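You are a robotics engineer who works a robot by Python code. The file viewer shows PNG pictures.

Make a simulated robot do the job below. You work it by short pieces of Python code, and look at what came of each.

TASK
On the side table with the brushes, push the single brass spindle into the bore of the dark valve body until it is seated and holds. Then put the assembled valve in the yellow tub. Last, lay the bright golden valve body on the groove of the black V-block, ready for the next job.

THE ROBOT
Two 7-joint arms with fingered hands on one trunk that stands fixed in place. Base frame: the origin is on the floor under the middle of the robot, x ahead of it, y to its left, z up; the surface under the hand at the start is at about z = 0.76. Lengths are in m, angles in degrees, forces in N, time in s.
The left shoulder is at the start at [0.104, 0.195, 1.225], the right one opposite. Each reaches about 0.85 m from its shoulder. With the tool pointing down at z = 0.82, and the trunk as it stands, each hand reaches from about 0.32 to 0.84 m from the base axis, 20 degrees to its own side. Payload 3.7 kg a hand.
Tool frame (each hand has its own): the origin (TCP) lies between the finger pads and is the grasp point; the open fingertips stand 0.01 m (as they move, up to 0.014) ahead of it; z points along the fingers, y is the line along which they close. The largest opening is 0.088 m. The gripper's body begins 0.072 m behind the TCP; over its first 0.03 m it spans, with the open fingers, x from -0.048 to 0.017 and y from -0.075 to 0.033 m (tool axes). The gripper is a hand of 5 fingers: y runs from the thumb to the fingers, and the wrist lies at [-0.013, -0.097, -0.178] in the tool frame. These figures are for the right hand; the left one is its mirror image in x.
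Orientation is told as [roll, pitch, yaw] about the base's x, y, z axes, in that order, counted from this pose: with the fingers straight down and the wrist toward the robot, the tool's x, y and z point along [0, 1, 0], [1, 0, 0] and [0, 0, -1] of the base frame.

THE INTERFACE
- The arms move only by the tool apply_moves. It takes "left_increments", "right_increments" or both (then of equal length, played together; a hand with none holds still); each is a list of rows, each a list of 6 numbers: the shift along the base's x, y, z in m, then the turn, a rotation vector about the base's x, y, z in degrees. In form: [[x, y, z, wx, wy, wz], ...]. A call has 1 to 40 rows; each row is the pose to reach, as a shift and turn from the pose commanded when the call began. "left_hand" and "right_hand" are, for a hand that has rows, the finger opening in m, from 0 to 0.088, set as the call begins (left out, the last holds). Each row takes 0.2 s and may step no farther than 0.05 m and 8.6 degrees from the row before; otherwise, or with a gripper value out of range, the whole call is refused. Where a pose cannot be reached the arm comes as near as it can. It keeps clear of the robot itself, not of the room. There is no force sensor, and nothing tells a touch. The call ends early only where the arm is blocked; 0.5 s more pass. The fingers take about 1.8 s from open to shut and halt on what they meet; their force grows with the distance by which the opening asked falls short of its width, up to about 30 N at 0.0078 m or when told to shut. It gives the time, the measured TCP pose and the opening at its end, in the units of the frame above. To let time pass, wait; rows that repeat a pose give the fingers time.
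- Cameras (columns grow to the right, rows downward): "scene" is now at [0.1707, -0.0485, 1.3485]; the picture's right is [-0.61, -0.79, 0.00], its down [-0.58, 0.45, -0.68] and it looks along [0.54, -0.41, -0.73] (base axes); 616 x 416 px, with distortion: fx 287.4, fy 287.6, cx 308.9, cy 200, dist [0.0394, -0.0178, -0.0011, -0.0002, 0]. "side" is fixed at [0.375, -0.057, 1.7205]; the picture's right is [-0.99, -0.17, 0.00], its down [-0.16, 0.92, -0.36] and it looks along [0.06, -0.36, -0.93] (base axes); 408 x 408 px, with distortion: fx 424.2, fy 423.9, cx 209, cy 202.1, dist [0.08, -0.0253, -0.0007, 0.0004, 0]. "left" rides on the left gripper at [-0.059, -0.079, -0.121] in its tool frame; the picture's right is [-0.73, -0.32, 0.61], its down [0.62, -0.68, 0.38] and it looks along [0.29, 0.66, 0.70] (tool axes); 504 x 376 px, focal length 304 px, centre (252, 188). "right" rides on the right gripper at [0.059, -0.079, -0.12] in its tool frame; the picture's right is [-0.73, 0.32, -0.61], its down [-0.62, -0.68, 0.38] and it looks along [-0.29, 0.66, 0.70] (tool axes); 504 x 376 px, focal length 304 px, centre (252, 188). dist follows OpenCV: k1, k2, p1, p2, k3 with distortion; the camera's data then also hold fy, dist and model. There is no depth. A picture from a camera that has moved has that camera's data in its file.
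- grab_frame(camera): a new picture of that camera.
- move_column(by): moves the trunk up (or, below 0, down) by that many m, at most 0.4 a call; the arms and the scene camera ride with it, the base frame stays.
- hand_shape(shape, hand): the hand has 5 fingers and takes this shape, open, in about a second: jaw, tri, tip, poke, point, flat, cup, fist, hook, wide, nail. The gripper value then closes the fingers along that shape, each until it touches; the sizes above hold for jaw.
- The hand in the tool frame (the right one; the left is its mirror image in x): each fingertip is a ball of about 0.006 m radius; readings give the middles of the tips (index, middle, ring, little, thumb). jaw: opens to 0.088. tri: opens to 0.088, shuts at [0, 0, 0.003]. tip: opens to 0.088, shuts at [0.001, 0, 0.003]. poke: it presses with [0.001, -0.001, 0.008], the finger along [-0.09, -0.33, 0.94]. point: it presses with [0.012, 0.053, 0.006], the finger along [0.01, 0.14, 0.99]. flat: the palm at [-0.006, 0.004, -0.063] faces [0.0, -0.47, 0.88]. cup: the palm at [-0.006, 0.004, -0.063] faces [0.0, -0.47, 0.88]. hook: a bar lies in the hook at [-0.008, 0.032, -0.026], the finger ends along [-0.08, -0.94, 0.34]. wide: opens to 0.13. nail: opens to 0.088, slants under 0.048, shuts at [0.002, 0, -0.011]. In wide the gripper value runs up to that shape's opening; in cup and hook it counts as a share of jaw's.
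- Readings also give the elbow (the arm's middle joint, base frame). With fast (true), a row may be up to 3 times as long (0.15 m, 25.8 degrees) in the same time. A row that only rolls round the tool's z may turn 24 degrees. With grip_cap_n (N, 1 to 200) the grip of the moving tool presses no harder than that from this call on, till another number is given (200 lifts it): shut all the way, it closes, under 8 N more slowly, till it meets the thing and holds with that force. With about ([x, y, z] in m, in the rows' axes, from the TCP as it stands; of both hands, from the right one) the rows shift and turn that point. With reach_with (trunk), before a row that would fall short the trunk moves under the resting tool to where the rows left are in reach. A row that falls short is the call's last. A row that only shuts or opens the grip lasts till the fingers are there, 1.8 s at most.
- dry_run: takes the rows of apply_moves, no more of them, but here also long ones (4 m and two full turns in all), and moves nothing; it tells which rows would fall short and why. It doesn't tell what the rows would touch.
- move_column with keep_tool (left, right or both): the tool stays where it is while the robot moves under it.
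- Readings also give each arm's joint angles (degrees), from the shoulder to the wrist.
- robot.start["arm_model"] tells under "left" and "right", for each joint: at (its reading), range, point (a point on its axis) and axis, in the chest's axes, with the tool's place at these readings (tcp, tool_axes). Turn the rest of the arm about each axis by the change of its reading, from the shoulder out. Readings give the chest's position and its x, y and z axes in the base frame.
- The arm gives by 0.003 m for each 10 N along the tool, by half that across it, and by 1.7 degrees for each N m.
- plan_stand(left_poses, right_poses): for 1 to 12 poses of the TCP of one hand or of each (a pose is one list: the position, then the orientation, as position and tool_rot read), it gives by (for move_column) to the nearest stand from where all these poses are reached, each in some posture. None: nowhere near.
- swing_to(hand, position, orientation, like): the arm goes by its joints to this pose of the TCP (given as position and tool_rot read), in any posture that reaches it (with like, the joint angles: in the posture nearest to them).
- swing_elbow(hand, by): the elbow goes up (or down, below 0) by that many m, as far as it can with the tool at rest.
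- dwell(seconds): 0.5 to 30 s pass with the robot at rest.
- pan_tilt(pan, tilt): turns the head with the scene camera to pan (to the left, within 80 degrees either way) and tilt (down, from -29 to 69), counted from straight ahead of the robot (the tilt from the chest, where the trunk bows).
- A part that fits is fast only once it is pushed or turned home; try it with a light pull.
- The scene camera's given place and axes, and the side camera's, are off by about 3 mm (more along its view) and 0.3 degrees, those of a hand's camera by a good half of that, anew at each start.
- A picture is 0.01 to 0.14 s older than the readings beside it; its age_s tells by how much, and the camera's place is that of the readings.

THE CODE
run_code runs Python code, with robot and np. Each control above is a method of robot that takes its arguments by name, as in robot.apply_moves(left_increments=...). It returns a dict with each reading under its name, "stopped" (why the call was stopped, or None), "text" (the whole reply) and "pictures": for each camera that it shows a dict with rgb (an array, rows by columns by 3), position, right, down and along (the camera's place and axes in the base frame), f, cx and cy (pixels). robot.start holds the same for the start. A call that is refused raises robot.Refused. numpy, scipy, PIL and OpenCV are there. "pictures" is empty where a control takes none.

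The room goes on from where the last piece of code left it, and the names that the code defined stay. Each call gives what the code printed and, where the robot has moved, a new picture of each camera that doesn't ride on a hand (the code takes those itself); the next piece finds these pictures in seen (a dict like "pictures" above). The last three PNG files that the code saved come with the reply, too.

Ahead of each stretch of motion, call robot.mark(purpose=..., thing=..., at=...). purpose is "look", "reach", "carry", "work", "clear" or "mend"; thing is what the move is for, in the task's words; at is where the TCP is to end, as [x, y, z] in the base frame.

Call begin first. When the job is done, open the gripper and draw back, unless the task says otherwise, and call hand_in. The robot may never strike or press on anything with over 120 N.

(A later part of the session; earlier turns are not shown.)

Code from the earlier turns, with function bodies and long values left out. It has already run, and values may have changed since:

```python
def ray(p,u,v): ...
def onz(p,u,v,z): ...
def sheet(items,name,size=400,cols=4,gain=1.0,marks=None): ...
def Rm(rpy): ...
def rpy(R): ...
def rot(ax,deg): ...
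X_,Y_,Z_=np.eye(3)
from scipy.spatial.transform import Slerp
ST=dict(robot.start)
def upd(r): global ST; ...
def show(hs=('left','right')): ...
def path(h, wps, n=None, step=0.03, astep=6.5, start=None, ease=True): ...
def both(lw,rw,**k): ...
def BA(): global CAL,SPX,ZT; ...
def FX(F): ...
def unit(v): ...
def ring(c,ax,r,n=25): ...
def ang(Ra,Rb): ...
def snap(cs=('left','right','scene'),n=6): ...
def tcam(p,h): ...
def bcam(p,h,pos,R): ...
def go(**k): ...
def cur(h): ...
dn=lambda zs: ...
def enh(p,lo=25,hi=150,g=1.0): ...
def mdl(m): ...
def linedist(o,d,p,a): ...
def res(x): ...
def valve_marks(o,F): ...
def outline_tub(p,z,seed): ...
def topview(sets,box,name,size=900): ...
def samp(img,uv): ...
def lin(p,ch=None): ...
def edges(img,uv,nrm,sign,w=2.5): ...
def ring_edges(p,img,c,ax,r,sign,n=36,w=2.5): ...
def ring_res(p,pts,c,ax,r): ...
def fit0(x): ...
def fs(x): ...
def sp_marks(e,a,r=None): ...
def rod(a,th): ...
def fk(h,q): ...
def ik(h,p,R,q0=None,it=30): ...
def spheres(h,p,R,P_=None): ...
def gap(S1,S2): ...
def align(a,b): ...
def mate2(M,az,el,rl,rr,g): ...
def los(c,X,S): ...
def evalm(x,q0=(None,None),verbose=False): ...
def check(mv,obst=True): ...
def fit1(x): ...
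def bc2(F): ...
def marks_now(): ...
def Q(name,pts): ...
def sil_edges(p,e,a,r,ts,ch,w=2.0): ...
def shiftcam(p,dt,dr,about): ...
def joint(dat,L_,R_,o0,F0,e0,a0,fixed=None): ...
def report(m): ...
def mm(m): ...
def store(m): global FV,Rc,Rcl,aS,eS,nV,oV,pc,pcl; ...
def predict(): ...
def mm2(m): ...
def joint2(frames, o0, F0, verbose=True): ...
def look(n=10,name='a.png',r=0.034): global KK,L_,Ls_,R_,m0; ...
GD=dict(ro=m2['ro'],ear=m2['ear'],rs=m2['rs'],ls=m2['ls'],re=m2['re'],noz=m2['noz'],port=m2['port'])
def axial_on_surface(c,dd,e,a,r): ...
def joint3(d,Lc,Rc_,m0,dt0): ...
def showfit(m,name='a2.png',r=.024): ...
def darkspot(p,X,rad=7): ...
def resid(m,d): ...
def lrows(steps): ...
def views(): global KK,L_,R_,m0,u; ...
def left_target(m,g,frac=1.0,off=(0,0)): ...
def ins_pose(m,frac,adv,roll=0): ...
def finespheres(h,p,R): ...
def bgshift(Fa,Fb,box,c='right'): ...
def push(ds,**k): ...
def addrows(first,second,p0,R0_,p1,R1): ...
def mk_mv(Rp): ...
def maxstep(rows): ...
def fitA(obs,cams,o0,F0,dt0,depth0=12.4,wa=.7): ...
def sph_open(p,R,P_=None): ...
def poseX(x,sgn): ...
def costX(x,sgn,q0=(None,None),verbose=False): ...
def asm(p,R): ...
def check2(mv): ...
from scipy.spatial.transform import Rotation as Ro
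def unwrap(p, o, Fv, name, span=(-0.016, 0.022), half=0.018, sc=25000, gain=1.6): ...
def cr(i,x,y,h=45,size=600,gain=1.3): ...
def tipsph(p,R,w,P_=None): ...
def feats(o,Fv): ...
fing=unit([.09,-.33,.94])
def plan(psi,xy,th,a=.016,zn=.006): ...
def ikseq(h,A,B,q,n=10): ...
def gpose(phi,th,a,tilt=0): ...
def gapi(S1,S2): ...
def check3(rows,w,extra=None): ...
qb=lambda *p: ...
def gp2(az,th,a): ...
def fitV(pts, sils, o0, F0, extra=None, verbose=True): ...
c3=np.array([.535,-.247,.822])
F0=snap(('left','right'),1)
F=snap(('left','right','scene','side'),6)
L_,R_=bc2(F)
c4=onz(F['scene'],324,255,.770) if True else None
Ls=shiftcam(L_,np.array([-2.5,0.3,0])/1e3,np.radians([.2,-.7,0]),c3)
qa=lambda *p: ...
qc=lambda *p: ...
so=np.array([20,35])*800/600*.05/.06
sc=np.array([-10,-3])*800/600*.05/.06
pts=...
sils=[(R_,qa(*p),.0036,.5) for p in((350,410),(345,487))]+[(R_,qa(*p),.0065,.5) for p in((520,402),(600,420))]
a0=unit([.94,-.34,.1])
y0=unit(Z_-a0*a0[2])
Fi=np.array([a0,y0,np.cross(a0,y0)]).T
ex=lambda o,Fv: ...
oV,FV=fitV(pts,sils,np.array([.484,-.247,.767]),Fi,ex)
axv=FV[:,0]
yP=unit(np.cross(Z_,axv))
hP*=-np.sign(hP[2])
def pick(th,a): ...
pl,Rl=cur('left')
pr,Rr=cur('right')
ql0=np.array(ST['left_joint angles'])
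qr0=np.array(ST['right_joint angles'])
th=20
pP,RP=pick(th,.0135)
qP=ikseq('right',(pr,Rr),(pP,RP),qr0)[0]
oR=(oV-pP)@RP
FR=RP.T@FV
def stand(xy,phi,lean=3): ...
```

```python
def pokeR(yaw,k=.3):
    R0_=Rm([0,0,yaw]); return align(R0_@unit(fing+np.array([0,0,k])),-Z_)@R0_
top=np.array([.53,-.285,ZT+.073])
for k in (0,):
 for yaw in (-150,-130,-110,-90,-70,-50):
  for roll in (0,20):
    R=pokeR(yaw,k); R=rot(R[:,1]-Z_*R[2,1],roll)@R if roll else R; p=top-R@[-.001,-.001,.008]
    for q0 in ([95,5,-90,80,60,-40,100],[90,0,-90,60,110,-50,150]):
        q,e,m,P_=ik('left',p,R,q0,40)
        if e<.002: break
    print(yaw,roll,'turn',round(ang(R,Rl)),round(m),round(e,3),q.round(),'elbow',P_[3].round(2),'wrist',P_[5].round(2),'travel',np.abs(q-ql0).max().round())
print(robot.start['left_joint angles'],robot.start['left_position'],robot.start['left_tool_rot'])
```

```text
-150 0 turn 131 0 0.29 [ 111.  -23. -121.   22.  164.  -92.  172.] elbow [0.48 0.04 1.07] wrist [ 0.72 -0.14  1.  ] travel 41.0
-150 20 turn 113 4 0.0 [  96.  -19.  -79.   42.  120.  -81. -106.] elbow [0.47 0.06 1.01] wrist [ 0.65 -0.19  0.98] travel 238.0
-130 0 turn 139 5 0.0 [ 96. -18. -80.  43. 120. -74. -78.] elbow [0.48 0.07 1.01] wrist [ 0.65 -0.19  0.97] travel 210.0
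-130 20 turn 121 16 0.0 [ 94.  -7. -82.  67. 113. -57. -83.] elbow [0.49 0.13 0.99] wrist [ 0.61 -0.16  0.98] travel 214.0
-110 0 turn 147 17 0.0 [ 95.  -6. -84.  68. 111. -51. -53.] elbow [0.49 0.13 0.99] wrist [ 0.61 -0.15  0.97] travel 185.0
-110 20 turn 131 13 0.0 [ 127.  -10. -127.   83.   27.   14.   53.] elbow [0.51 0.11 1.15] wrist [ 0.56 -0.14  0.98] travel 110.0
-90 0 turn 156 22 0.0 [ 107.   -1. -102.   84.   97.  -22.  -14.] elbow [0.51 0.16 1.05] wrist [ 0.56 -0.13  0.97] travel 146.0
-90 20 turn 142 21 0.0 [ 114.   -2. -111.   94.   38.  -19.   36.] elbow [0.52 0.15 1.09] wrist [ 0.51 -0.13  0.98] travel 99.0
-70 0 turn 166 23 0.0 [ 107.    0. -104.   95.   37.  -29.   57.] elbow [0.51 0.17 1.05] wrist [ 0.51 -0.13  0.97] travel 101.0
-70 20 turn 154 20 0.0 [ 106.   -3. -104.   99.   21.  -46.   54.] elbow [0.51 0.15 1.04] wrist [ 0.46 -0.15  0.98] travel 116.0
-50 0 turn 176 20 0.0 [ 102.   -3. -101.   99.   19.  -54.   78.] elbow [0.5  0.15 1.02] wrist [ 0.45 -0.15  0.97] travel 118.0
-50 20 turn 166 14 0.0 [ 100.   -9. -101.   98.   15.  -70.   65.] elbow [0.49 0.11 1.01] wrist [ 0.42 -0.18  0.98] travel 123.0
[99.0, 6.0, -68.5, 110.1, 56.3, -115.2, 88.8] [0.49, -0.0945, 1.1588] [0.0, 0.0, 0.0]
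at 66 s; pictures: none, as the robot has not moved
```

```python
th=16; pP,RP=pick(th,.0135); oR=(oV-pP)@RP; FR=RP.T@FV
RK=pokeR(-110); pK=top-RK@[-.001,-.001,.008]; qK=ik('left',pK,RK,[95,-6,-84,68,111,-51,-53],30)[0]
def Rleft(t):
    R=fk('left',ql0+(qK-ql0)*t)[1]; R0f=fk('left',ql0)[1]; c=Ro.from_matrix(Rl@R0f.T).as_rotvec()*(1-t)
    return Ro.from_rotvec(c).as_matrix()@R
lw=[(pl+[-.004,.018,.028],Rleft(.07)),(np.array([.525,-.195,.905]),Rleft(.22)),(np.array([.54,-.175,.92]),Rleft(.38)),(np.array([.55,-.175,.92]),Rleft(.52))]
preP=pP+[0,0,.028]
Rm_=Slerp([0,1],Ro.from_matrix([Rr,RP]))([.12,.6]).as_matrix()
rw=[(pr+[.003,-.016,.004],Rm_[0]),(np.array([.518,-.266,.815]),Rm_[1]),(preP,RP)]
mv=both(lw,rw,astep=7.4)
def check4(mv,wr=.032,lsph=None,verbose=True):
    pl0,Rl0=cur('left');pr0,Rr0=cur('right'); ql=qr=None
    n=len(mv.get('left_increments',mv.get('right_increments')))
    for a,b in zip(mv.get('left_increments',[[0]*6]*n),mv.get('right_increments',[[0]*6]*n)):
        A_=(pl0+a[:3],Ro.from_rotvec(a[3:],degrees=True).as_matrix()@Rl0);B_=(pr0+b[:3],Ro.from_rotvec(b[3:],degrees=True).as_matrix()@Rr0)
        ql,e1,ml,Pl=ik('left',*A_,ql,8);qr,e2,mr,Pr=ik('right',*B_,qr,8)
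        S1=np.vstack([spheres('left',*A_,Pl),finespheres('left',*A_)]);S2=tipsph(*B_,wr,Pr); g,ij=gapi(S1,S2)
        if verbose: print('gap %.3f'%g,[int(i) for i in ij],'low %.3f %.3f'%((S1[:,2]-S1[:,3]).min(),(S2[:,2]-S2[:,3]).min()),ql.round(),qr.round(),round(e1+e2,4),'elbL',Pl[3].round(2))
    for k in mv: print(k,len(mv[k]),maxstep(mv[k]))
    print([l for l in robot.dry_run(**mv)['text'].split('\n') if 'fingertips' not in l])
check4(mv)
```

```text
gap 0.010 [3, 5] low 0.800 0.801 [ 86.  -5. -79.  52. 136. -84. 131.] [ 107.   50. -105.   74.  -46.   92.  144.] 0.0 elbL [0.47 0.14 0.95]
gap 0.018 [2, 5] low 0.805 0.805 [ 86.  -3. -78.  56. 135. -83. 129.] [ 109.   51. -106.   76.  -47.   90.  142.] 0.0 elbL [0.47 0.15 0.95]
gap 0.027 [2, 6] low 0.812 0.808 [ 86.  -1. -78.  60. 134. -82. 126.] [ 110.   54. -106.   80.  -49.   87.  141.] 0.0 elbL [0.47 0.16 0.95]
gap 0.032 [2, 6] low 0.818 0.809 [ 87.   1. -77.  62. 133. -81. 121.] [ 111.   56. -106.   84.  -51.   83.  140.] 0.0 elbL [0.48 0.17 0.95]
gap 0.034 [5, 4] low 0.822 0.808 [ 87.   2. -76.  64. 132. -81. 116.] [ 111.   59. -105.   89.  -54.   79.  139.] 0.0 elbL [0.48 0.18 0.96]
gap 0.028 [5, 5] low 0.827 0.807 [ 88.   3. -76.  65. 131. -81. 110.] [ 112.   62. -105.   93.  -57.   75.  138.] 0.0 elbL [0.48 0.18 0.96]
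gap 0.024 [5, 5] low 0.832 0.806 [ 88.   4. -75.  67. 129. -81. 105.] [ 112.   65. -105.   98.  -60.   72.  138.] 0.0 elbL [0.48 0.19 0.96]
gap 0.018 [5, 6] low 0.838 0.805 [ 88.   5. -74.  68. 128. -81. 100.] [ 112.   67. -105.  102.  -63.   68.  137.] 0.0 elbL [0.48 0.19 0.96]
gap 0.015 [5, 6] low 0.843 0.804 [ 89.   5. -73.  68. 127. -81.  94.] [ 113.   70. -104.  106.  -66.   64.  136.] 0.0 elbL [0.48 0.2  0.96]
gap 0.016 [5, 6] low 0.848 0.804 [ 89.   5. -73.  68. 126. -82.  88.] [ 112.   73. -104.  110.  -69.   60.  136.] 0.0 elbL [0.49 0.2  0.97]
gap 0.022 [4, 6] low 0.854 0.802 [ 90.   5. -72.  68. 124. -82.  82.] [ 112.   75. -105.  114.  -73.   56.  135.] 0.0 elbL [0.49 0.2  0.97]
gap 0.032 [4, 6] low 0.861 0.801 [ 90.   5. -71.  68. 123. -82.  76.] [ 112.   78. -105.  118.  -77.   51.  134.] 0.0 elbL [0.49 0.2  0.97]
gap 0.038 [5, 21] low 0.869 0.799 [ 90.   6. -70.  68. 122. -82.  70.] [ 111.   80. -105.  121.  -81.   47.  134.] 0.0 elbL [0.49 0.2  0.97]
gap 0.042 [5, 22] low 0.874 0.797 [ 91.   5. -70.  67. 121. -82.  64.] [ 110.   82. -106.  124.  -85.   42.  134.] 0.0 elbL [0.49 0.2  0.97]
gap 0.045 [4, 22] low 0.876 0.795 [ 91.   5. -69.  67. 119. -82.  58.] [ 109.   84. -107.  127.  -91.   37.  133.] 0.0 elbL [0.49 0.19 0.98]
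gap 0.050 [4, 22] low 0.878 0.794 [ 91.   4. -69.  66. 118. -82.  52.] [ 107.   86. -108.  129.  -96.   32.  134.] 0.0 elbL [0.49 0.19 0.98]
gap 0.056 [4, 22] low 0.880 0.792 [ 92.   4. -69.  66. 117. -81.  47.] [ 106.   88. -109.  131. -102.   28.  135.] 0.0 elbL [0.49 0.19 0.98]
gap 0.060 [4, 22] low 0.881 0.790 [ 92.   4. -69.  66. 117. -81.  44.] [ 105.   89. -110.  132. -106.   25.  136.] 0.0 elbL [0.49 0.19 0.98]
gap 0.063 [4, 22] low 0.882 0.790 [ 92.   4. -69.  66. 117. -81.  42.] [ 105.   89. -110.  133. -108.   24.  136.] 0.0 elbL [0.49 0.19 0.98]
left_increments 19 (np.float64(0.013), np.float64(6.7))
right_increments 19 (np.float64(0.005), np.float64(5.1))
['every row is in reach']
at 66 s; pictures: scene, side
```

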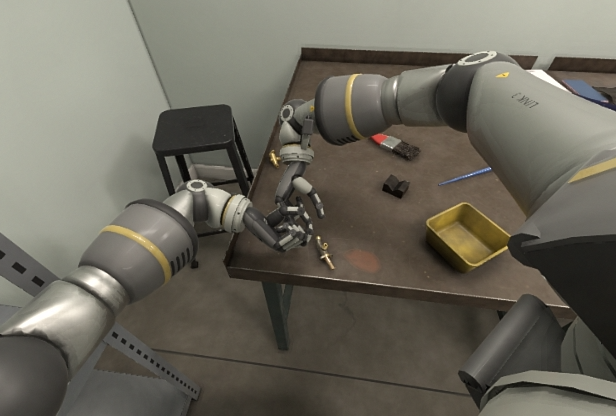

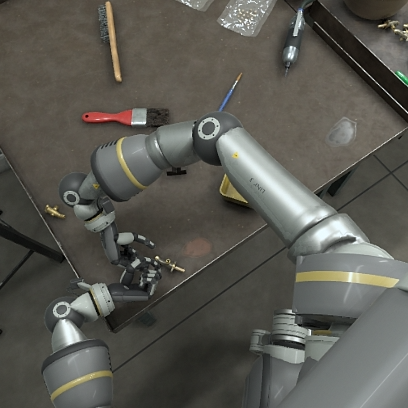

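```python
lw=[(pl+[-.004,.018,.028],Rleft(.07)),(np.array([.522,-.185,.908]),Rleft(.22)),(np.array([.537,-.168,.922]),Rleft(.38)),(np.array([.55,-.172,.922]),Rleft(.52))]
mv=dict(left_increments=path('left',lw,n=17),right_increments=path('right',rw,n=17))
print([maxstep(v) for v in mv.values()])
d=robot.dry_run(**mv)['text']; print(d.split('\n')[0])
if 'every row is in reach' in d:
    robot.mark(purpose='mend',thing='dark valve with the spindle, fallen on the table',at=[float(v) for v in pP])
    r=go(**mv,right_hand=.034); show()
    F=snap(('left','right','scene','side'),6); L_,R_=bc2(F); pr,Rr=cur('right'); tr=np.array(ST['right_fingertips'])@Rr.T+pr
    cb=oV+FV[:,0]*.01
    sheet([(R_,cb,.045),(L_,cb,.05)],'a.png',size=900,cols=2,gain=1.4)
    sheet([(R_,cb,.045),(F['scene'],cb,.06)],'b.png',size=700,cols=2,gain=1.4,marks=valve_marks(oV,FV)+[(tr[0],'white'),(tr[4],'white')])
```

```text
[(np.float64(0.015), np.float64(7.5)), (np.float64(0.006), np.float64(5.7))]
every row is in reach
t 69.6 stopped None
left [0.5503, -0.1711, 0.9233] [-79.5, 40.0, -66.8] 0.0003 nail J [90.7, 3.9, -65.5, 66.8, 114.4, -82.7, 42.8] elb [0.4911, 0.1919, 0.976]
right [0.497, -0.2522, 0.8] [-23.7, -0.4, 79.9] 0.0338 tip J [97.1, 89.3, -102.3, 132.5, -107.4, 23.3, 135.4] elb [0.2199, -0.527, 1.1022]
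at 70 s; pictures: scene, side, a.png, b.png
```

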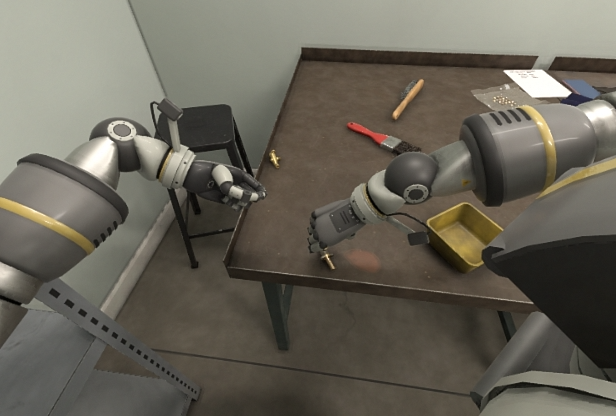

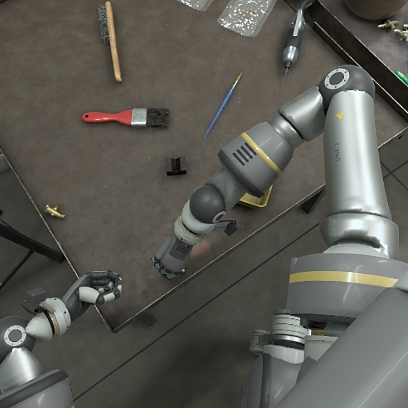

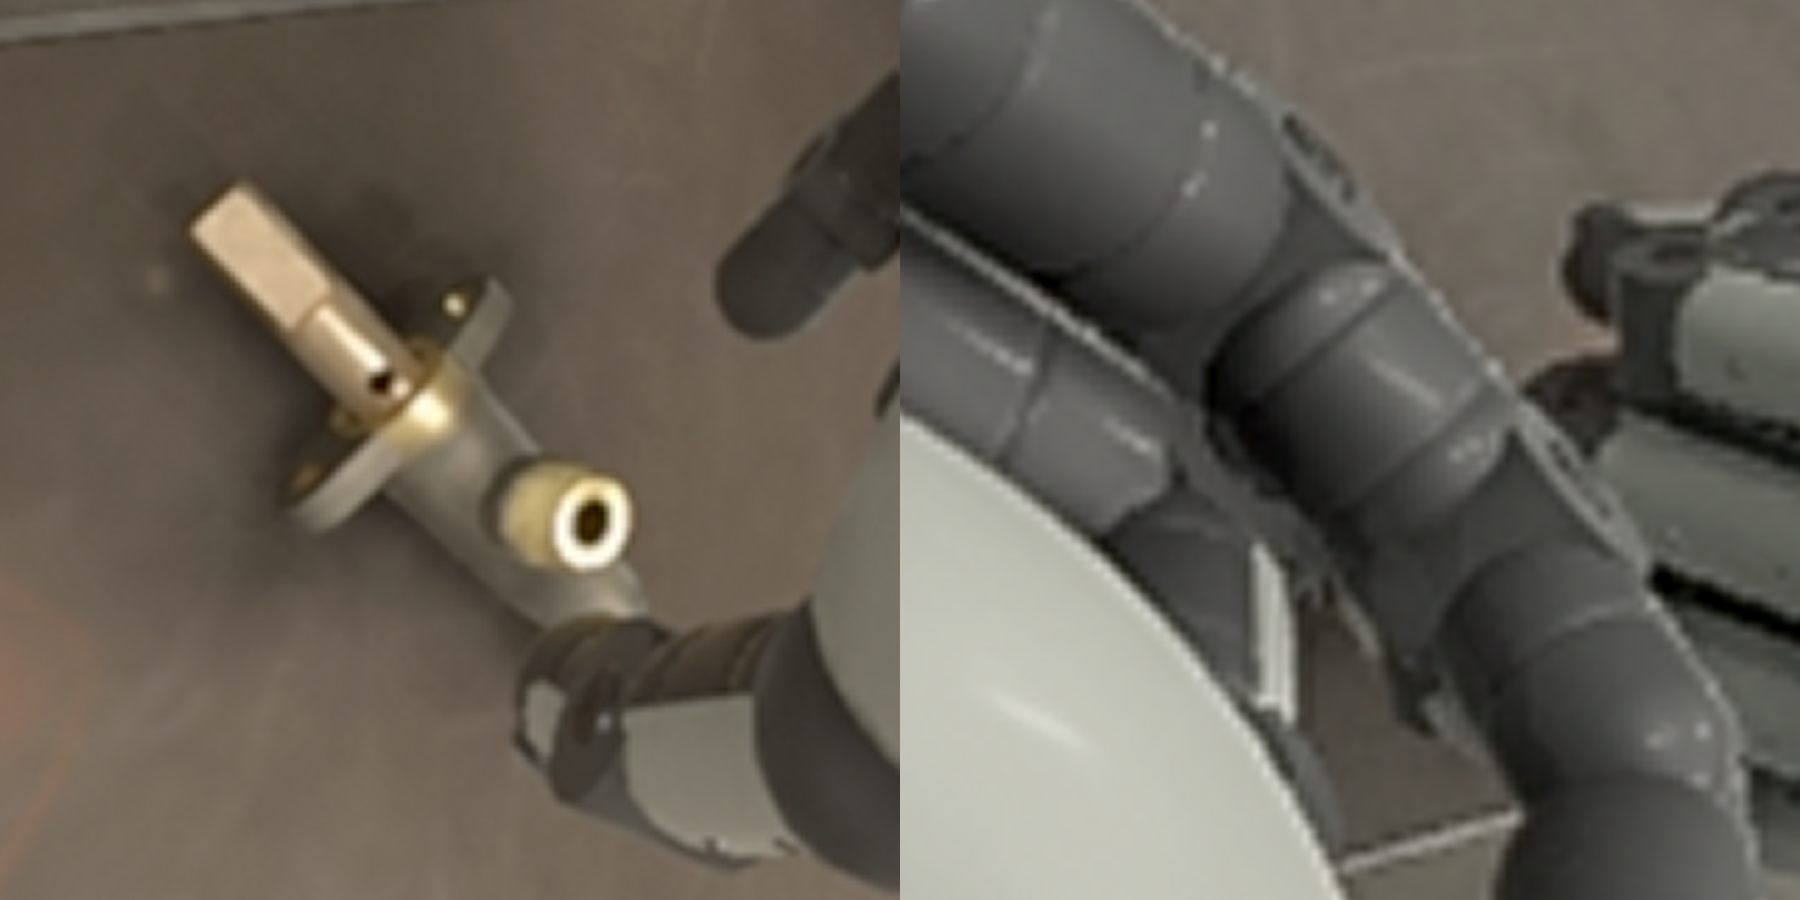

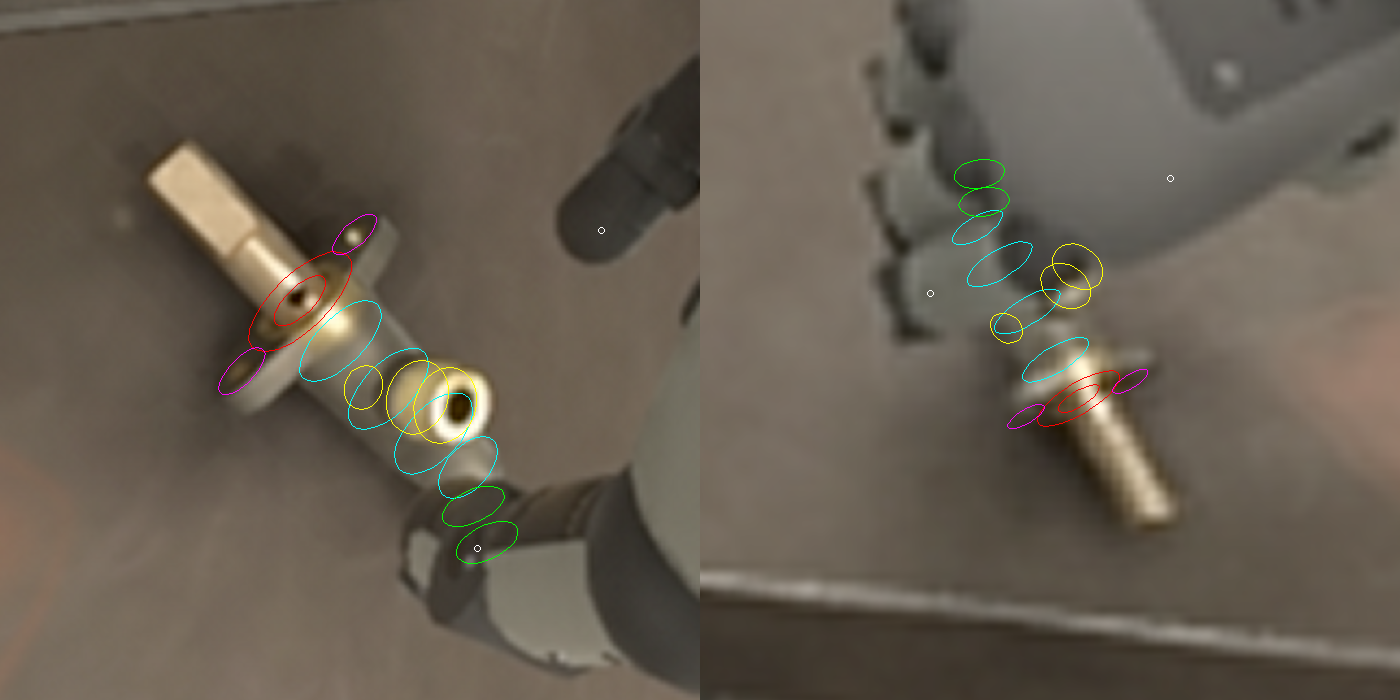

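```python
qa=lambda *p:Q('a.png',[p])[0]
pts=[(R_,qa(592,520),GD['port'],.5),(R_,qa(456,301),[0,0,-.0108],.4),(R_,qa(307,477),[0,0,.0108],.4)]
sils=[(R_,qa(*p),.0036,.4) for p in((385,325),(405,347),(310,375),(335,400))]+[(R_,qa(*p),.0065,.5) for p in((500,400),(530,435),(410,520),(470,575))]
oV,FV=fitV(pts,sils,oV,FV,ex)
print(oV,FV.T.round(3)); print('hole',axial_on_surface(*ray(R_,*qa(380,382)),oV,FV[:,0],.0036),'rear',axial_on_surface(*ray(R_,*qa(216,205)),oV,FV[:,0],.0024))
axv=FV[:,0]; pP=oV+axv*.0135-RP[:,2]*.003-RP[:,1]*(-.0005); print(pP, (RP.T@FV).T.round(2))
S=tipsph(pP,RP,.013); print('feat',gap(S,feats(oV,FV)),'low',(S[:,2]-S[:,3]).min(),[round(gap(tipsph(pP+[0,0,h],RP,.034),feats(oV,FV)),4) for h in(0,.007,.014,.021)])
robot.mark(purpose='reach',thing='dark valve body',at=[float(v) for v in pP])
r=go(right_increments=path('right',[(pP,RP)],n=4)); 
r=go(right_increments=[[0]*6],right_hand=0,grip_cap_n=10); show(); print(ST['right_fingertips'])
F=snap(('right','scene'),4); R_=bcam(F['right'],'right',*cur('right'))
sheet([(R_,cb,.045),(F['scene'],cb,.06)],'b.png',size=800,cols=2,gain=1.4,marks=valve_marks(oV,FV))
```

```text
rms 0.8 x [ 0.   0.1 -0.4 -0.1  2.7  0.4] sd [0.6 0.3 0.6 1.5 2.  1.5]
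[-0.3  0.4 -1.   0.4  0.8 -0.6  1.2  1.   1.3  1.3  1.4  1.1  1.3  0.8
  0.3  0.5  0.   0.  -0.  -0.   0.   0. ]
[ 0.4857 -0.2504  0.7665] [[ 0.982 -0.166  0.088]
 [-0.128 -0.248  0.96 ]
 [-0.138 -0.954 -0.265]]
hole 0.002456117889626865 rear 0.025881918944133823
[ 0.4979 -0.2519  0.7705] [[-0.95  0.01  0.32]
 [-0.31 -0.27 -0.91]
 [ 0.08 -0.96  0.25]]
feat 0.0017169177707284182 low 0.7607086115913184 [np.float64(0.0071), np.float64(0.0088), np.float64(0.0079), np.float64(0.0089)]
t 72.6 stopped None
left [0.5501, -0.171, 0.9234] [-79.5, 40.0, -66.7] 0.0003 nail J [90.6, 3.9, -65.5, 66.8, 114.4, -82.7, 42.9] elb [0.4911, 0.1919, 0.976]
right [0.498, -0.2511, 0.7707] [-23.7, -0.4, 79.9] 0.0089 tip J [93.6, 86.3, -103.8, 129.4, -113.3, 19.3, 138.7] elb [0.2319, -0.5279, 1.0904]
[[0.0018, 0.0078, 0.0035], [-0.0066, -0.0031, -0.044], [-0.0215, -0.0064, -0.0509], [-0.0304, -0.0068, -0.0549], [0.0, -0.0116, 0.0022]]
at 73 s; pictures: scene, side, b.png
```

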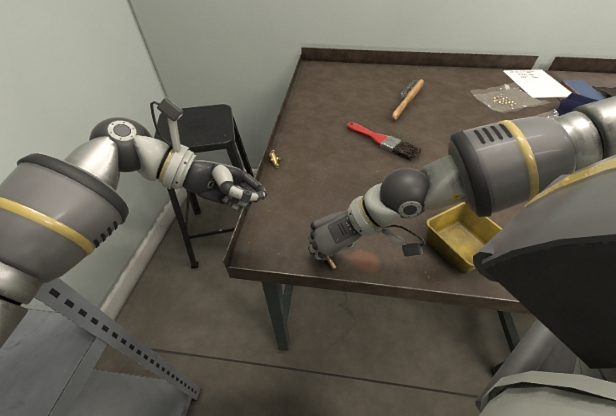

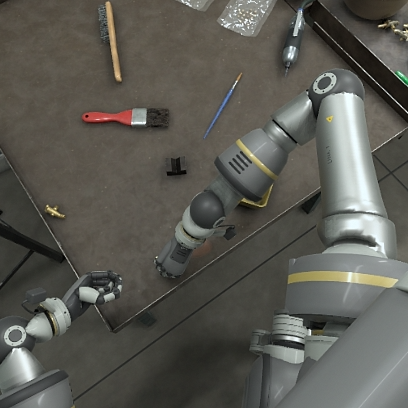

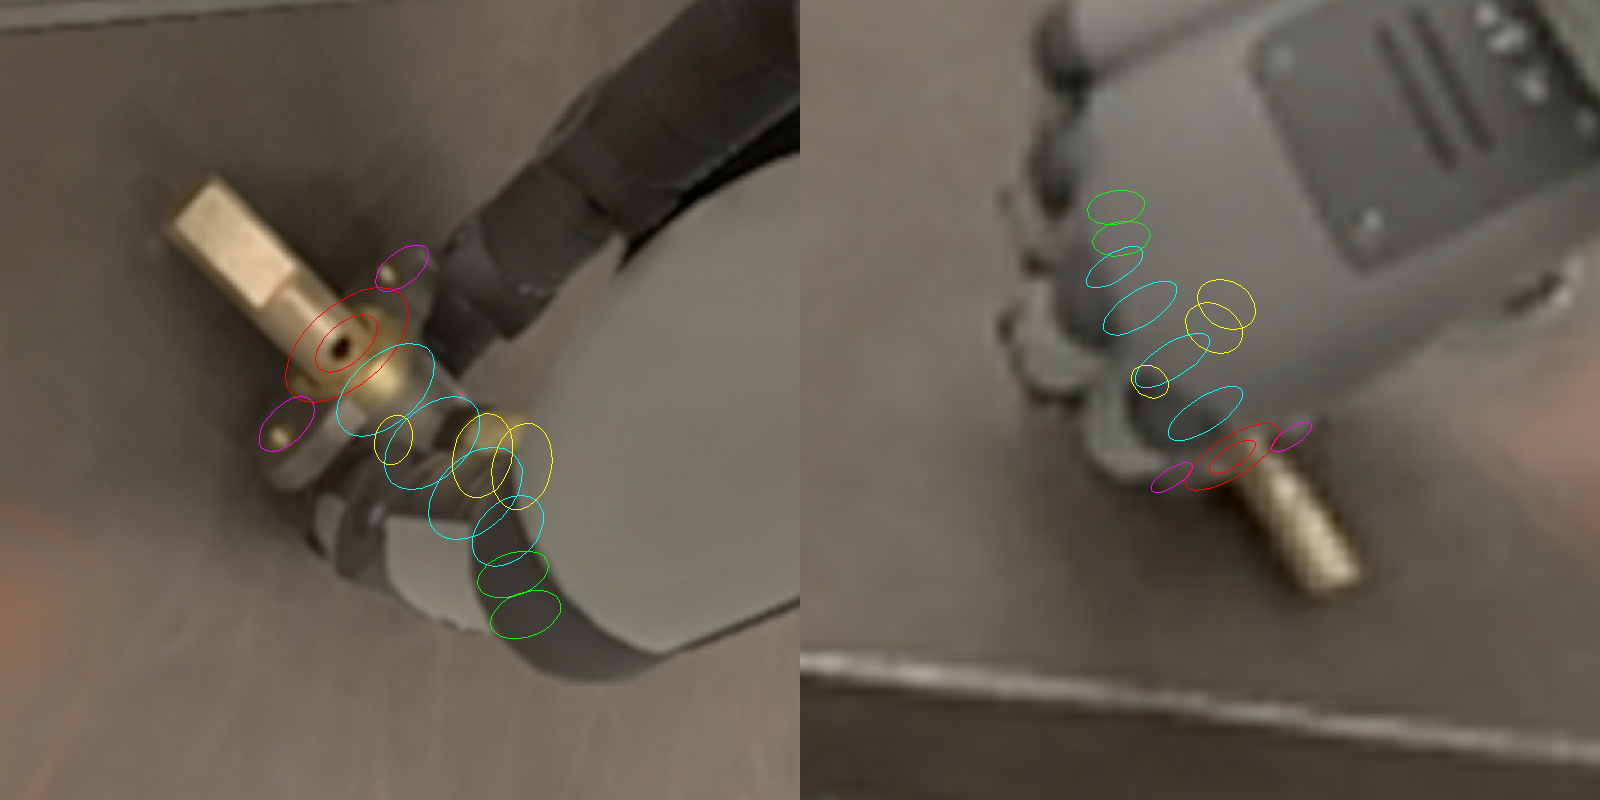

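```python
top=np.array([.53,-.29,ZT+.073])
robot.mark(purpose='reach',thing='end of the brass spindle, to press it',at=[float(v) for v in top])
r=upd(robot.hand_shape(shape='poke',hand='left')); show(); print(ST['left_fingertips'],ST['right_fingertips'])
F=snap(('right','scene','left'),6); L_,R_=bc2(F)
sheet([(R_,oV,.035)],'a.png',size=1000,cols=1,gain=1.4)
pl,Rl=cur('left'); tl=np.array(ST['left_fingertips'])@Rl.T+pl
sheet([(L_,pl,.06),(F['scene'],pl,.08)],'b.png',size=700,cols=2,gain=1.4,marks=[(t,'red') for t in tl])
```

```text
t 74.2 stopped None
left [0.5501, -0.171, 0.9234] [-79.6, 40.1, -66.6] 0.0003 poke J [90.7, 4.0, -65.5, 66.8, 114.4, -82.7, 42.9] elb [0.4911, 0.1919, 0.976]
right [0.4976, -0.2512, 0.7704] [-23.5, -0.3, 80.0] 0.0088 tip J [93.6, 86.4, -103.8, 129.4, -113.4, 19.4, 138.7] elb [0.2319, -0.5279, 1.0904]
[[-0.0013, 0.0039, 0.0043], [0.0083, -0.0026, -0.035], [0.0202, -0.0048, -0.045], [0.0317, -0.0075, -0.0469], [-0.0098, 0.0018, -0.0325]] [[0.0006, 0.0081, 0.0029], [-0.0066, -0.0022, -0.0487], [-0.0208, -0.0041, -0.055], [-0.0309, -0.0047, -0.0585], [0.001, -0.0133, 0.0024]]
at 74 s; pictures: scene, side, a.png, b.png
```

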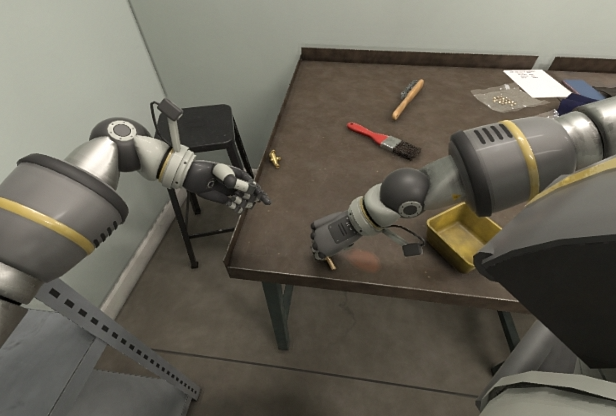

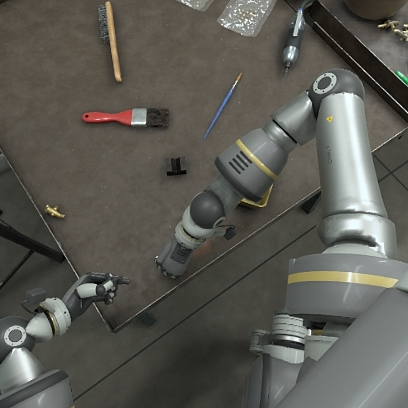

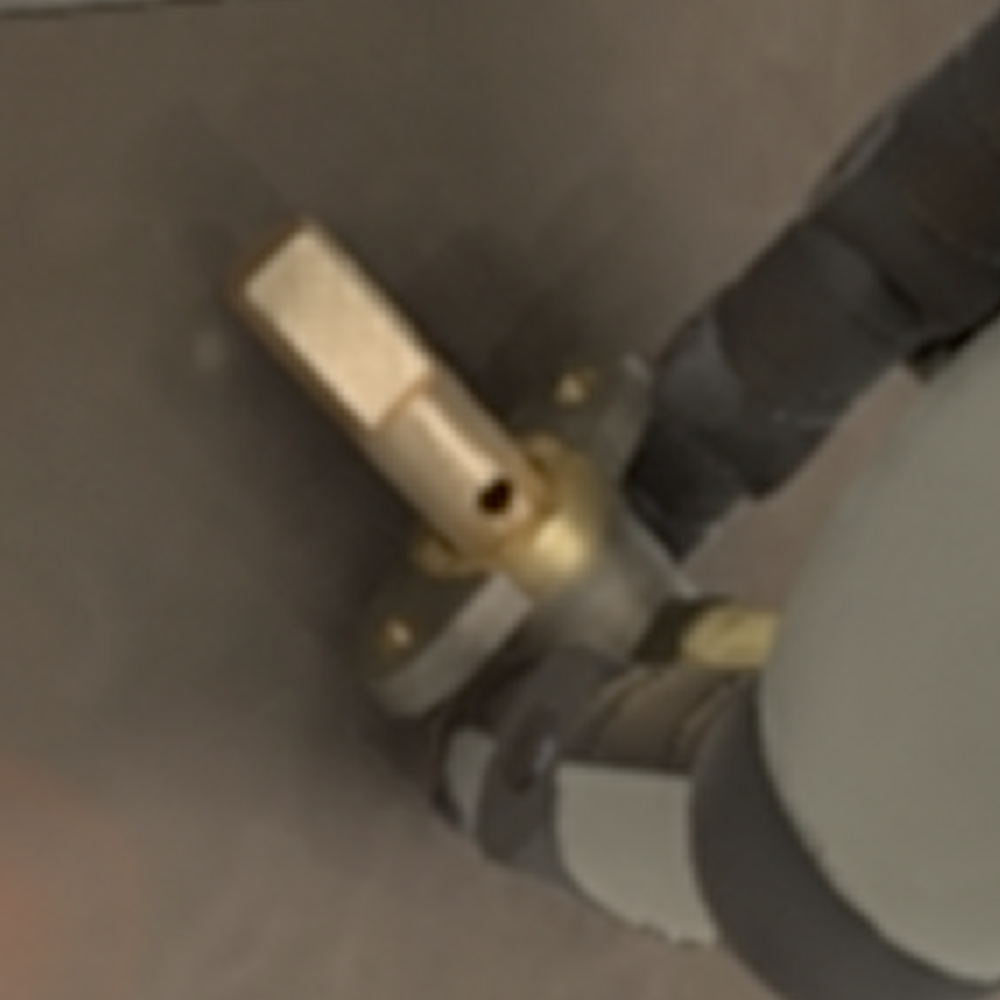

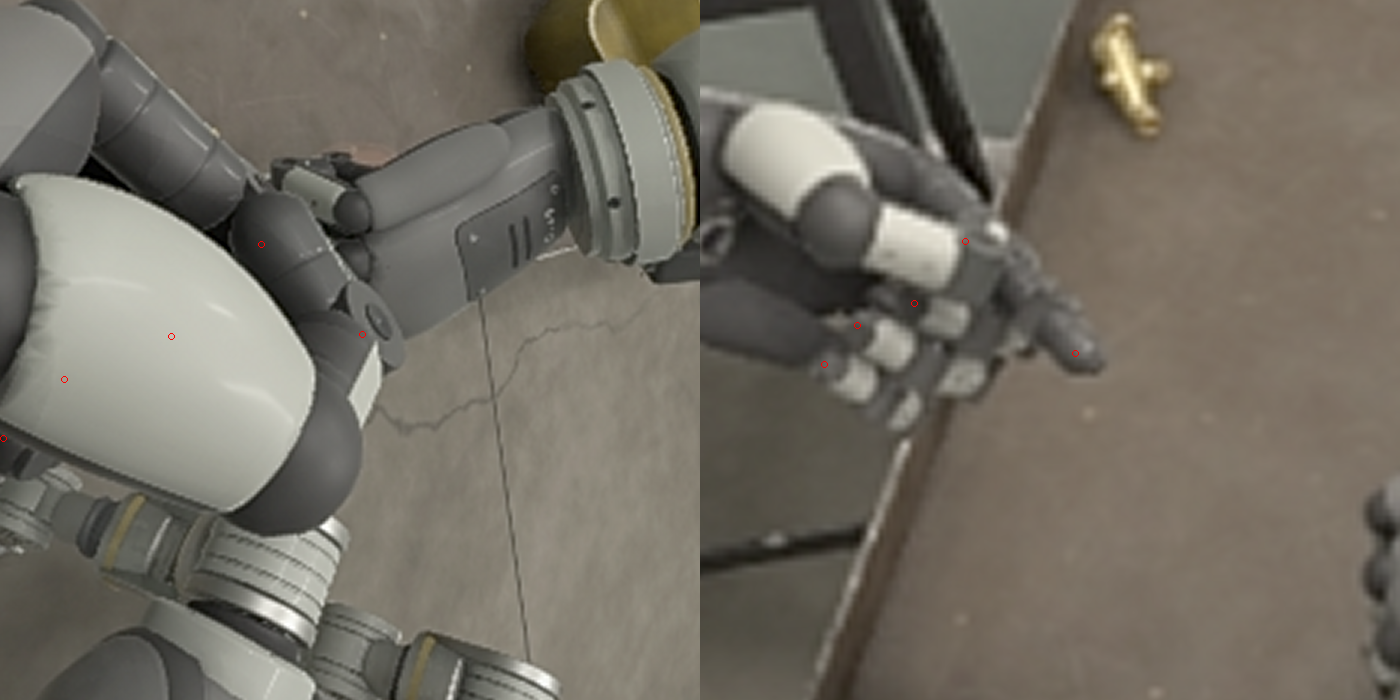

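```python
qa=lambda *p:Q('a.png',[p])[0]
pr,Rr=cur('right'); tr=np.array(ST['right_fingertips'])@Rr.T+pr
def fitR(cam,earB,earT,sil,rear,hole,o0,F0,more=[],extra=None):
    pts=[(cam,earB,[0,0,-.0108],.4),(cam,earT,[0,0,.0108],.4),(cam,rear,[-.0255,.002,0],.8)]+more
    o,Fv=fitV(pts,[(cam,s,.0037,.4) for s in sil],o0,F0,extra)
    print('hole',axial_on_surface(*ray(cam,*hole),o,Fv[:,0],.0036)); return o,Fv
mt=(tr[0]+tr[4])/2
oV,FV=fitR(R_,qa(572,385),qa(397,634),[qa(470,400),qa(505,437),qa(385,478),qa(415,512)],qa(278,258),qa(495,496),oV,FV,extra=lambda o,Fv:list(ex(o,Fv))+[((mt-o)@Fv)[2]*1e3])
oR=(oV-pr)@Rr; FR=Rr.T@FV; print((oR*1e3).round(1),FR.T.round(2),'tips in valve',((tr[0]-oV)@FV*1e3).round(1),((tr[4]-oV)@FV*1e3).round(1))
th=np.degrees(np.arcsin(FR[2,0])); print(th)
pS,RS_=stand([.53,-.29],60,lean=24-th)
topS=pS+RS_@(oR+FR@[-.0252,0,0]); print('stand',pS,rpy(RS_),'top',topS)
HP=np.array([(-.0013,.0039,.0043,.006),(-.002,.009,-.005,.0065),(-.003,.016,-.017,.007),(-.004,.023,-.03,.008),(-.005,.027,-.045,.009),(-.006,.03,-.065,.012),(.009,.008,-.026,.008),(.009,.024,-.032,.009),(.022,.008,-.034,.008),(.023,.022,-.038,.009),(.036,.018,-.045,.01),(-.0098,.0018,-.0325,.007),(-.008,-.016,-.03,.009),(-.003,-.03,-.045,.014),(.003,-.035,-.07,.02),(.014,0,-.085,.03),(.014,-.035,-.105,.033),(.013,-.06,-.135,.042),(.013,-.097,-.178,.047),(-.065,-.088,-.13,.025),(-.03,-.08,-.135,.018)])
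def pokesph(p,R,P_=None):
    S=HP.copy(); S[:,:3]=p+S[:,:3]@R.T
    if P_ is not None: S=np.vstack([S]+[np.r_[P_[5]+(P_[3]-P_[5])*t,r] for t,r in((.15,.045),(.3,.045),(.5,.06),(.7,.065),(1,.06))])
    return S
def check4(mv,wr=.013,verbose=True):
    pl0,Rl0=cur('left');pr0,Rr0=cur('right'); ql=qr=None
    n=len(mv.get('left_increments',mv.get('right_increments')))
    for a,b in zip(mv.get('left_increments',[[0]*6]*n),mv.get('right_increments',[[0]*6]*n)):
        A_=(pl0+a[:3],Ro.from_rotvec(a[3:],degrees=True).as_matrix()@Rl0);B_=(pr0+b[:3],Ro.from_rotvec(b[3:],degrees=True).as_matrix()@Rr0)
        ql,e1,ml,Pl=ik('left',*A_,ql,8);qr,e2,mr,Pr=ik('right',*B_,qr,8)
        S1=pokesph(*A_,Pl);S2=tipsph(*B_,wr,Pr); g,ij=gapi(S1,S2)
        ends=B_[0]+(oR+np.array([[.0473,.0006,.0017],[.046,0,.009],[.044,.0045,.005],[.044,-.0045,.005],[-.0255,-.003,0],[.02,-.009,0],[.002,0,.0145],[.002,0,-.0145]])@FR.T)@B_[1].T
        if verbose: print('gap %.3f'%g,[int(i) for i in ij],'low %.3f %.3f part %.4f'%((S1[:,2]-S1[:,3]).min(),(S2[:,2]-S2[:,3]).min(),ends[:,2].min()-ZT),ql.round(),qr.round(),round(e1+e2,4),'elbL',Pl[3].round(2))
    for k in mv: print(k,len(mv[k]),maxstep(mv[k]))
    print([l for l in robot.dry_run(**mv)['text'].split('\n') if 'fingertips' not in l])
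tipc=np.array([-.0013,.0039,.0043])
pK=topS+[0,0,.006+.025]-RK@tipc
lw=[(np.array([.55,-.19,.925]),Rleft(.68)),(np.array([.54,-.245,.905]),Rleft(.86)),(pK,RK)]
sl=Slerp([0,1],Ro.from_matrix([Rr,RS_]))
rw=[(pr+[.003,-.006,.016],sl(.04).as_matrix()),(pr+[.018,-.025,.036],sl(.45).as_matrix()),(pS+[0,0,.005],RS_)]
mv=dict(left_increments=path('left',lw,n=18),right_increments=path('right',rw,n=18)); check4(mv)
```

```text
rms 0.38 x [-1.2 -1.1  0.1 -0.7  0.7  1. ] sd [0.8 0.4 0.6 2.6 2.  1.9]
[-0.2  0.4 -0.1 -0.3  0.3 -0.2  0.4  0.8  0.3  0.4  0.   0.5  1.  -0.
 -0.   0.  -0.   0.   0. ]
hole 0.0024713352453996206
[13.7 -1.9 -1.7] [[-0.94  0.03  0.33]
 [-0.32 -0.25 -0.91]
 [ 0.06 -0.97  0.25]] tips in valve [14.1 -2.5 -9.3] [13.   3.2 11.3]
19.131987043666125
stand [ 0.531  -0.2878  0.7936] [66.  0. 60.] top [ 0.5245 -0.287   0.8319]
gap 0.073 [0, 22] low 0.881 0.769 part 0.0079 [ 91.   4. -66.  67. 114. -82.  41.] [  95.   87. -103.  129. -106.   22.  134.] 0.0 elbL [0.49 0.19 0.98]
gap 0.069 [0, 22] low 0.883 0.775 part 0.0136 [ 91.   4. -66.  68. 114. -81.  38.] [  97.   87. -102.  128.  -96.   25.  128.] 0.0 elbL [0.49 0.19 0.98]
gap 0.067 [0, 22] low 0.886 0.780 part 0.0185 [ 91.   4. -66.  68. 113. -80.  33.] [  98.   86. -101.  125.  -85.   30.  124.] 0.0 elbL [0.49 0.19 0.98]
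gap 0.066 [0, 21] low 0.891 0.783 part 0.0191 [ 91.   4. -65.  70. 112. -79.  27.] [  99.   85. -100.  122.  -76.   34.  121.] 0.0 elbL [0.49 0.19 0.98]
gap 0.065 [0, 6] low 0.895 0.786 part 0.0194 [ 91.   4. -65.  71. 111. -77.  21.] [100.  84. -99. 118. -69.  39. 119.] 0.0 elbL [0.49 0.19 0.98]
gap 0.061 [0, 6] low 0.901 0.789 part 0.0199 [ 91.   4. -65.  72. 110. -76.  16.] [101.  82. -98. 115. -63.  44. 119.] 0.0 elbL [0.49 0.19 0.98]
gap 0.059 [0, 6] low 0.906 0.792 part 0.0207 [ 91.   5. -64.  73. 109. -74.  10.] [101.  80. -98. 110. -58.  49. 119.] 0.0 elbL [0.49 0.19 0.98]
gap 0.059 [0, 6] low 0.912 0.794 part 0.0209 [ 90.   5. -64.  75. 108. -73.   5.] [101.  78. -98. 106. -53.  53. 119.] 0.0 elbL [0.49 0.2  0.97]
gap 0.062 [0, 6] low 0.912 0.795 part 0.0194 [ 90.   5. -63.  76. 107. -72.  -1.] [101.  76. -98. 102. -49.  58. 120.] 0.0 elbL [0.49 0.2  0.97]
gap 0.067 [0, 6] low 0.909 0.794 part 0.0168 [ 89.   5. -63.  78. 106. -70.  -7.] [100.  74. -98.  97. -45.  62. 120.] 0.0 elbL [0.49 0.2  0.97]
gap 0.070 [0, 6] low 0.905 0.793 part 0.0146 [ 88.   5. -62.  79. 105. -69. -13.] [100.  72. -98.  93. -41.  66. 121.] 0.0 elbL [0.49 0.2  0.97]
gap 0.066 [0, 6] low 0.908 0.793 part 0.0123 [ 89.   4. -63.  79. 103. -68. -18.] [ 99.  69. -98.  88. -37.  70. 122.] 0.0 elbL [0.49 0.19 0.97]
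gap 0.061 [0, 6] low 0.905 0.792 part 0.0103 [ 90.   1. -65.  78. 101. -66. -22.] [ 98.  67. -99.  83. -34.  74. 123.] 0.0 elbL [0.49 0.18 0.97]
gap 0.059 [0, 6] low 0.897 0.792 part 0.0086 [ 91.  -1. -68.  77.  99. -64. -27.] [ 97.  65. -99.  78. -30.  78. 125.] 0.0 elbL [0.49 0.16 0.98]
gap 0.057 [0, 5] low 0.884 0.786 part 0.0070 [ 92.  -3. -70.  75.  98. -62. -33.] [ 96.  62. -99.  73. -27.  82. 126.] 0.0 elbL [0.49 0.15 0.98]
gap 0.055 [0, 4] low 0.870 0.781 part 0.0059 [ 92.  -5. -73.  74.  97. -61. -38.] [  95.   60. -100.   69.  -24.   86.  128.] 0.0 elbL [0.49 0.14 0.98]
gap 0.052 [0, 3] low 0.861 0.777 part 0.0053 [ 93.  -6. -75.  73.  97. -60. -41.] [  94.   59. -100.   66.  -22.   88.  129.] 0.0 elbL [0.49 0.13 0.98]
gap 0.051 [0, 3] low 0.857 0.774 part 0.0050 [ 93.  -7. -76.  72.  97. -58. -43.] [  94.   58. -101.   65.  -21.   90.  129.] 0.0 elbL [0.49 0.13 0.99]
left_increments 18 (np.float64(0.021), np.float64(7.0))
right_increments 18 (np.float64(0.009), np.float64(5.9))
['every row is in reach']
at 74 s; pictures: scene, side
```

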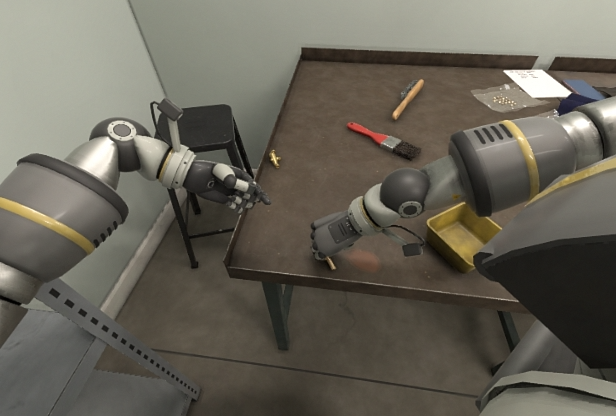

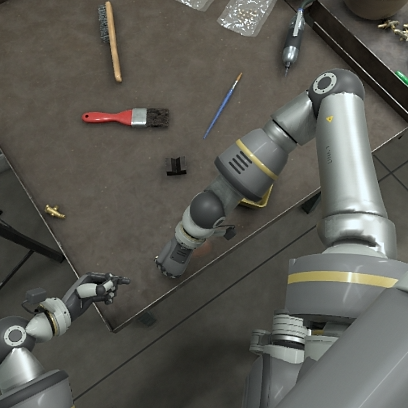

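```python
robot.mark(purpose='carry',thing='dark valve body, to stand on its nozzle for the press',at=[float(v) for v in pS])
r=go(**mv); show(); print(ST['left_fingertips'],ST['right_fingertips'])
F=snap(('right','scene','left','side'),6); L_,R_=bc2(F); pr,Rr=cur('right'); pl,Rl=cur('left')
tl=np.array(ST['left_fingertips'])@Rl.T+pl; tr=np.array(ST['right_fingertips'])@Rr.T+pr
oV=pr+Rr@oR; FV=Rr@FR
sheet([(R_,oV-FV[:,0]*.01,.045),(L_,oV,.055)],'a.png',size=900,cols=2,gain=1.4)
sheet([(R_,oV-FV[:,0]*.01,.045),(L_,oV,.055),(F['scene'],oV,.07)],'b.png',size=600,cols=3,gain=1.4,marks=valve_marks(oV,FV)+[(tl[0],'white'),(oV-.0255*FV[:,0],'white')])
```

```text
t 78.3 stopped None
left [0.5286, -0.2839, 0.867] [-3.9, -14.9, -109.6] 0.0003 poke J [95.7, -6.1, -79.8, 72.3, 101.4, -55.3, -43.7] elb [0.4935, 0.134, 0.9985]
right [0.5318, -0.2891, 0.7979] [66.0, -0.1, 59.9] 0.0087 tip J [95.4, 57.4, -104.1, 64.4, -19.5, 89.1, 127.8] elb [0.3764, -0.4603, 1.0331]
[[-0.0021, 0.0009, 0.0035], [0.0082, -0.0032, -0.0392], [0.0217, -0.0057, -0.0463], [0.0303, -0.0066, -0.0524], [-0.0049, -0.0019, -0.0342]] [[0.0006, 0.0081, 0.0029], [-0.0066, -0.0022, -0.0487], [-0.0208, -0.0041, -0.055], [-0.0309, -0.0047, -0.0585], [0.0, -0.0135, 0.0019]]
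at 78 s; pictures: scene, side, a.png, b.png
```

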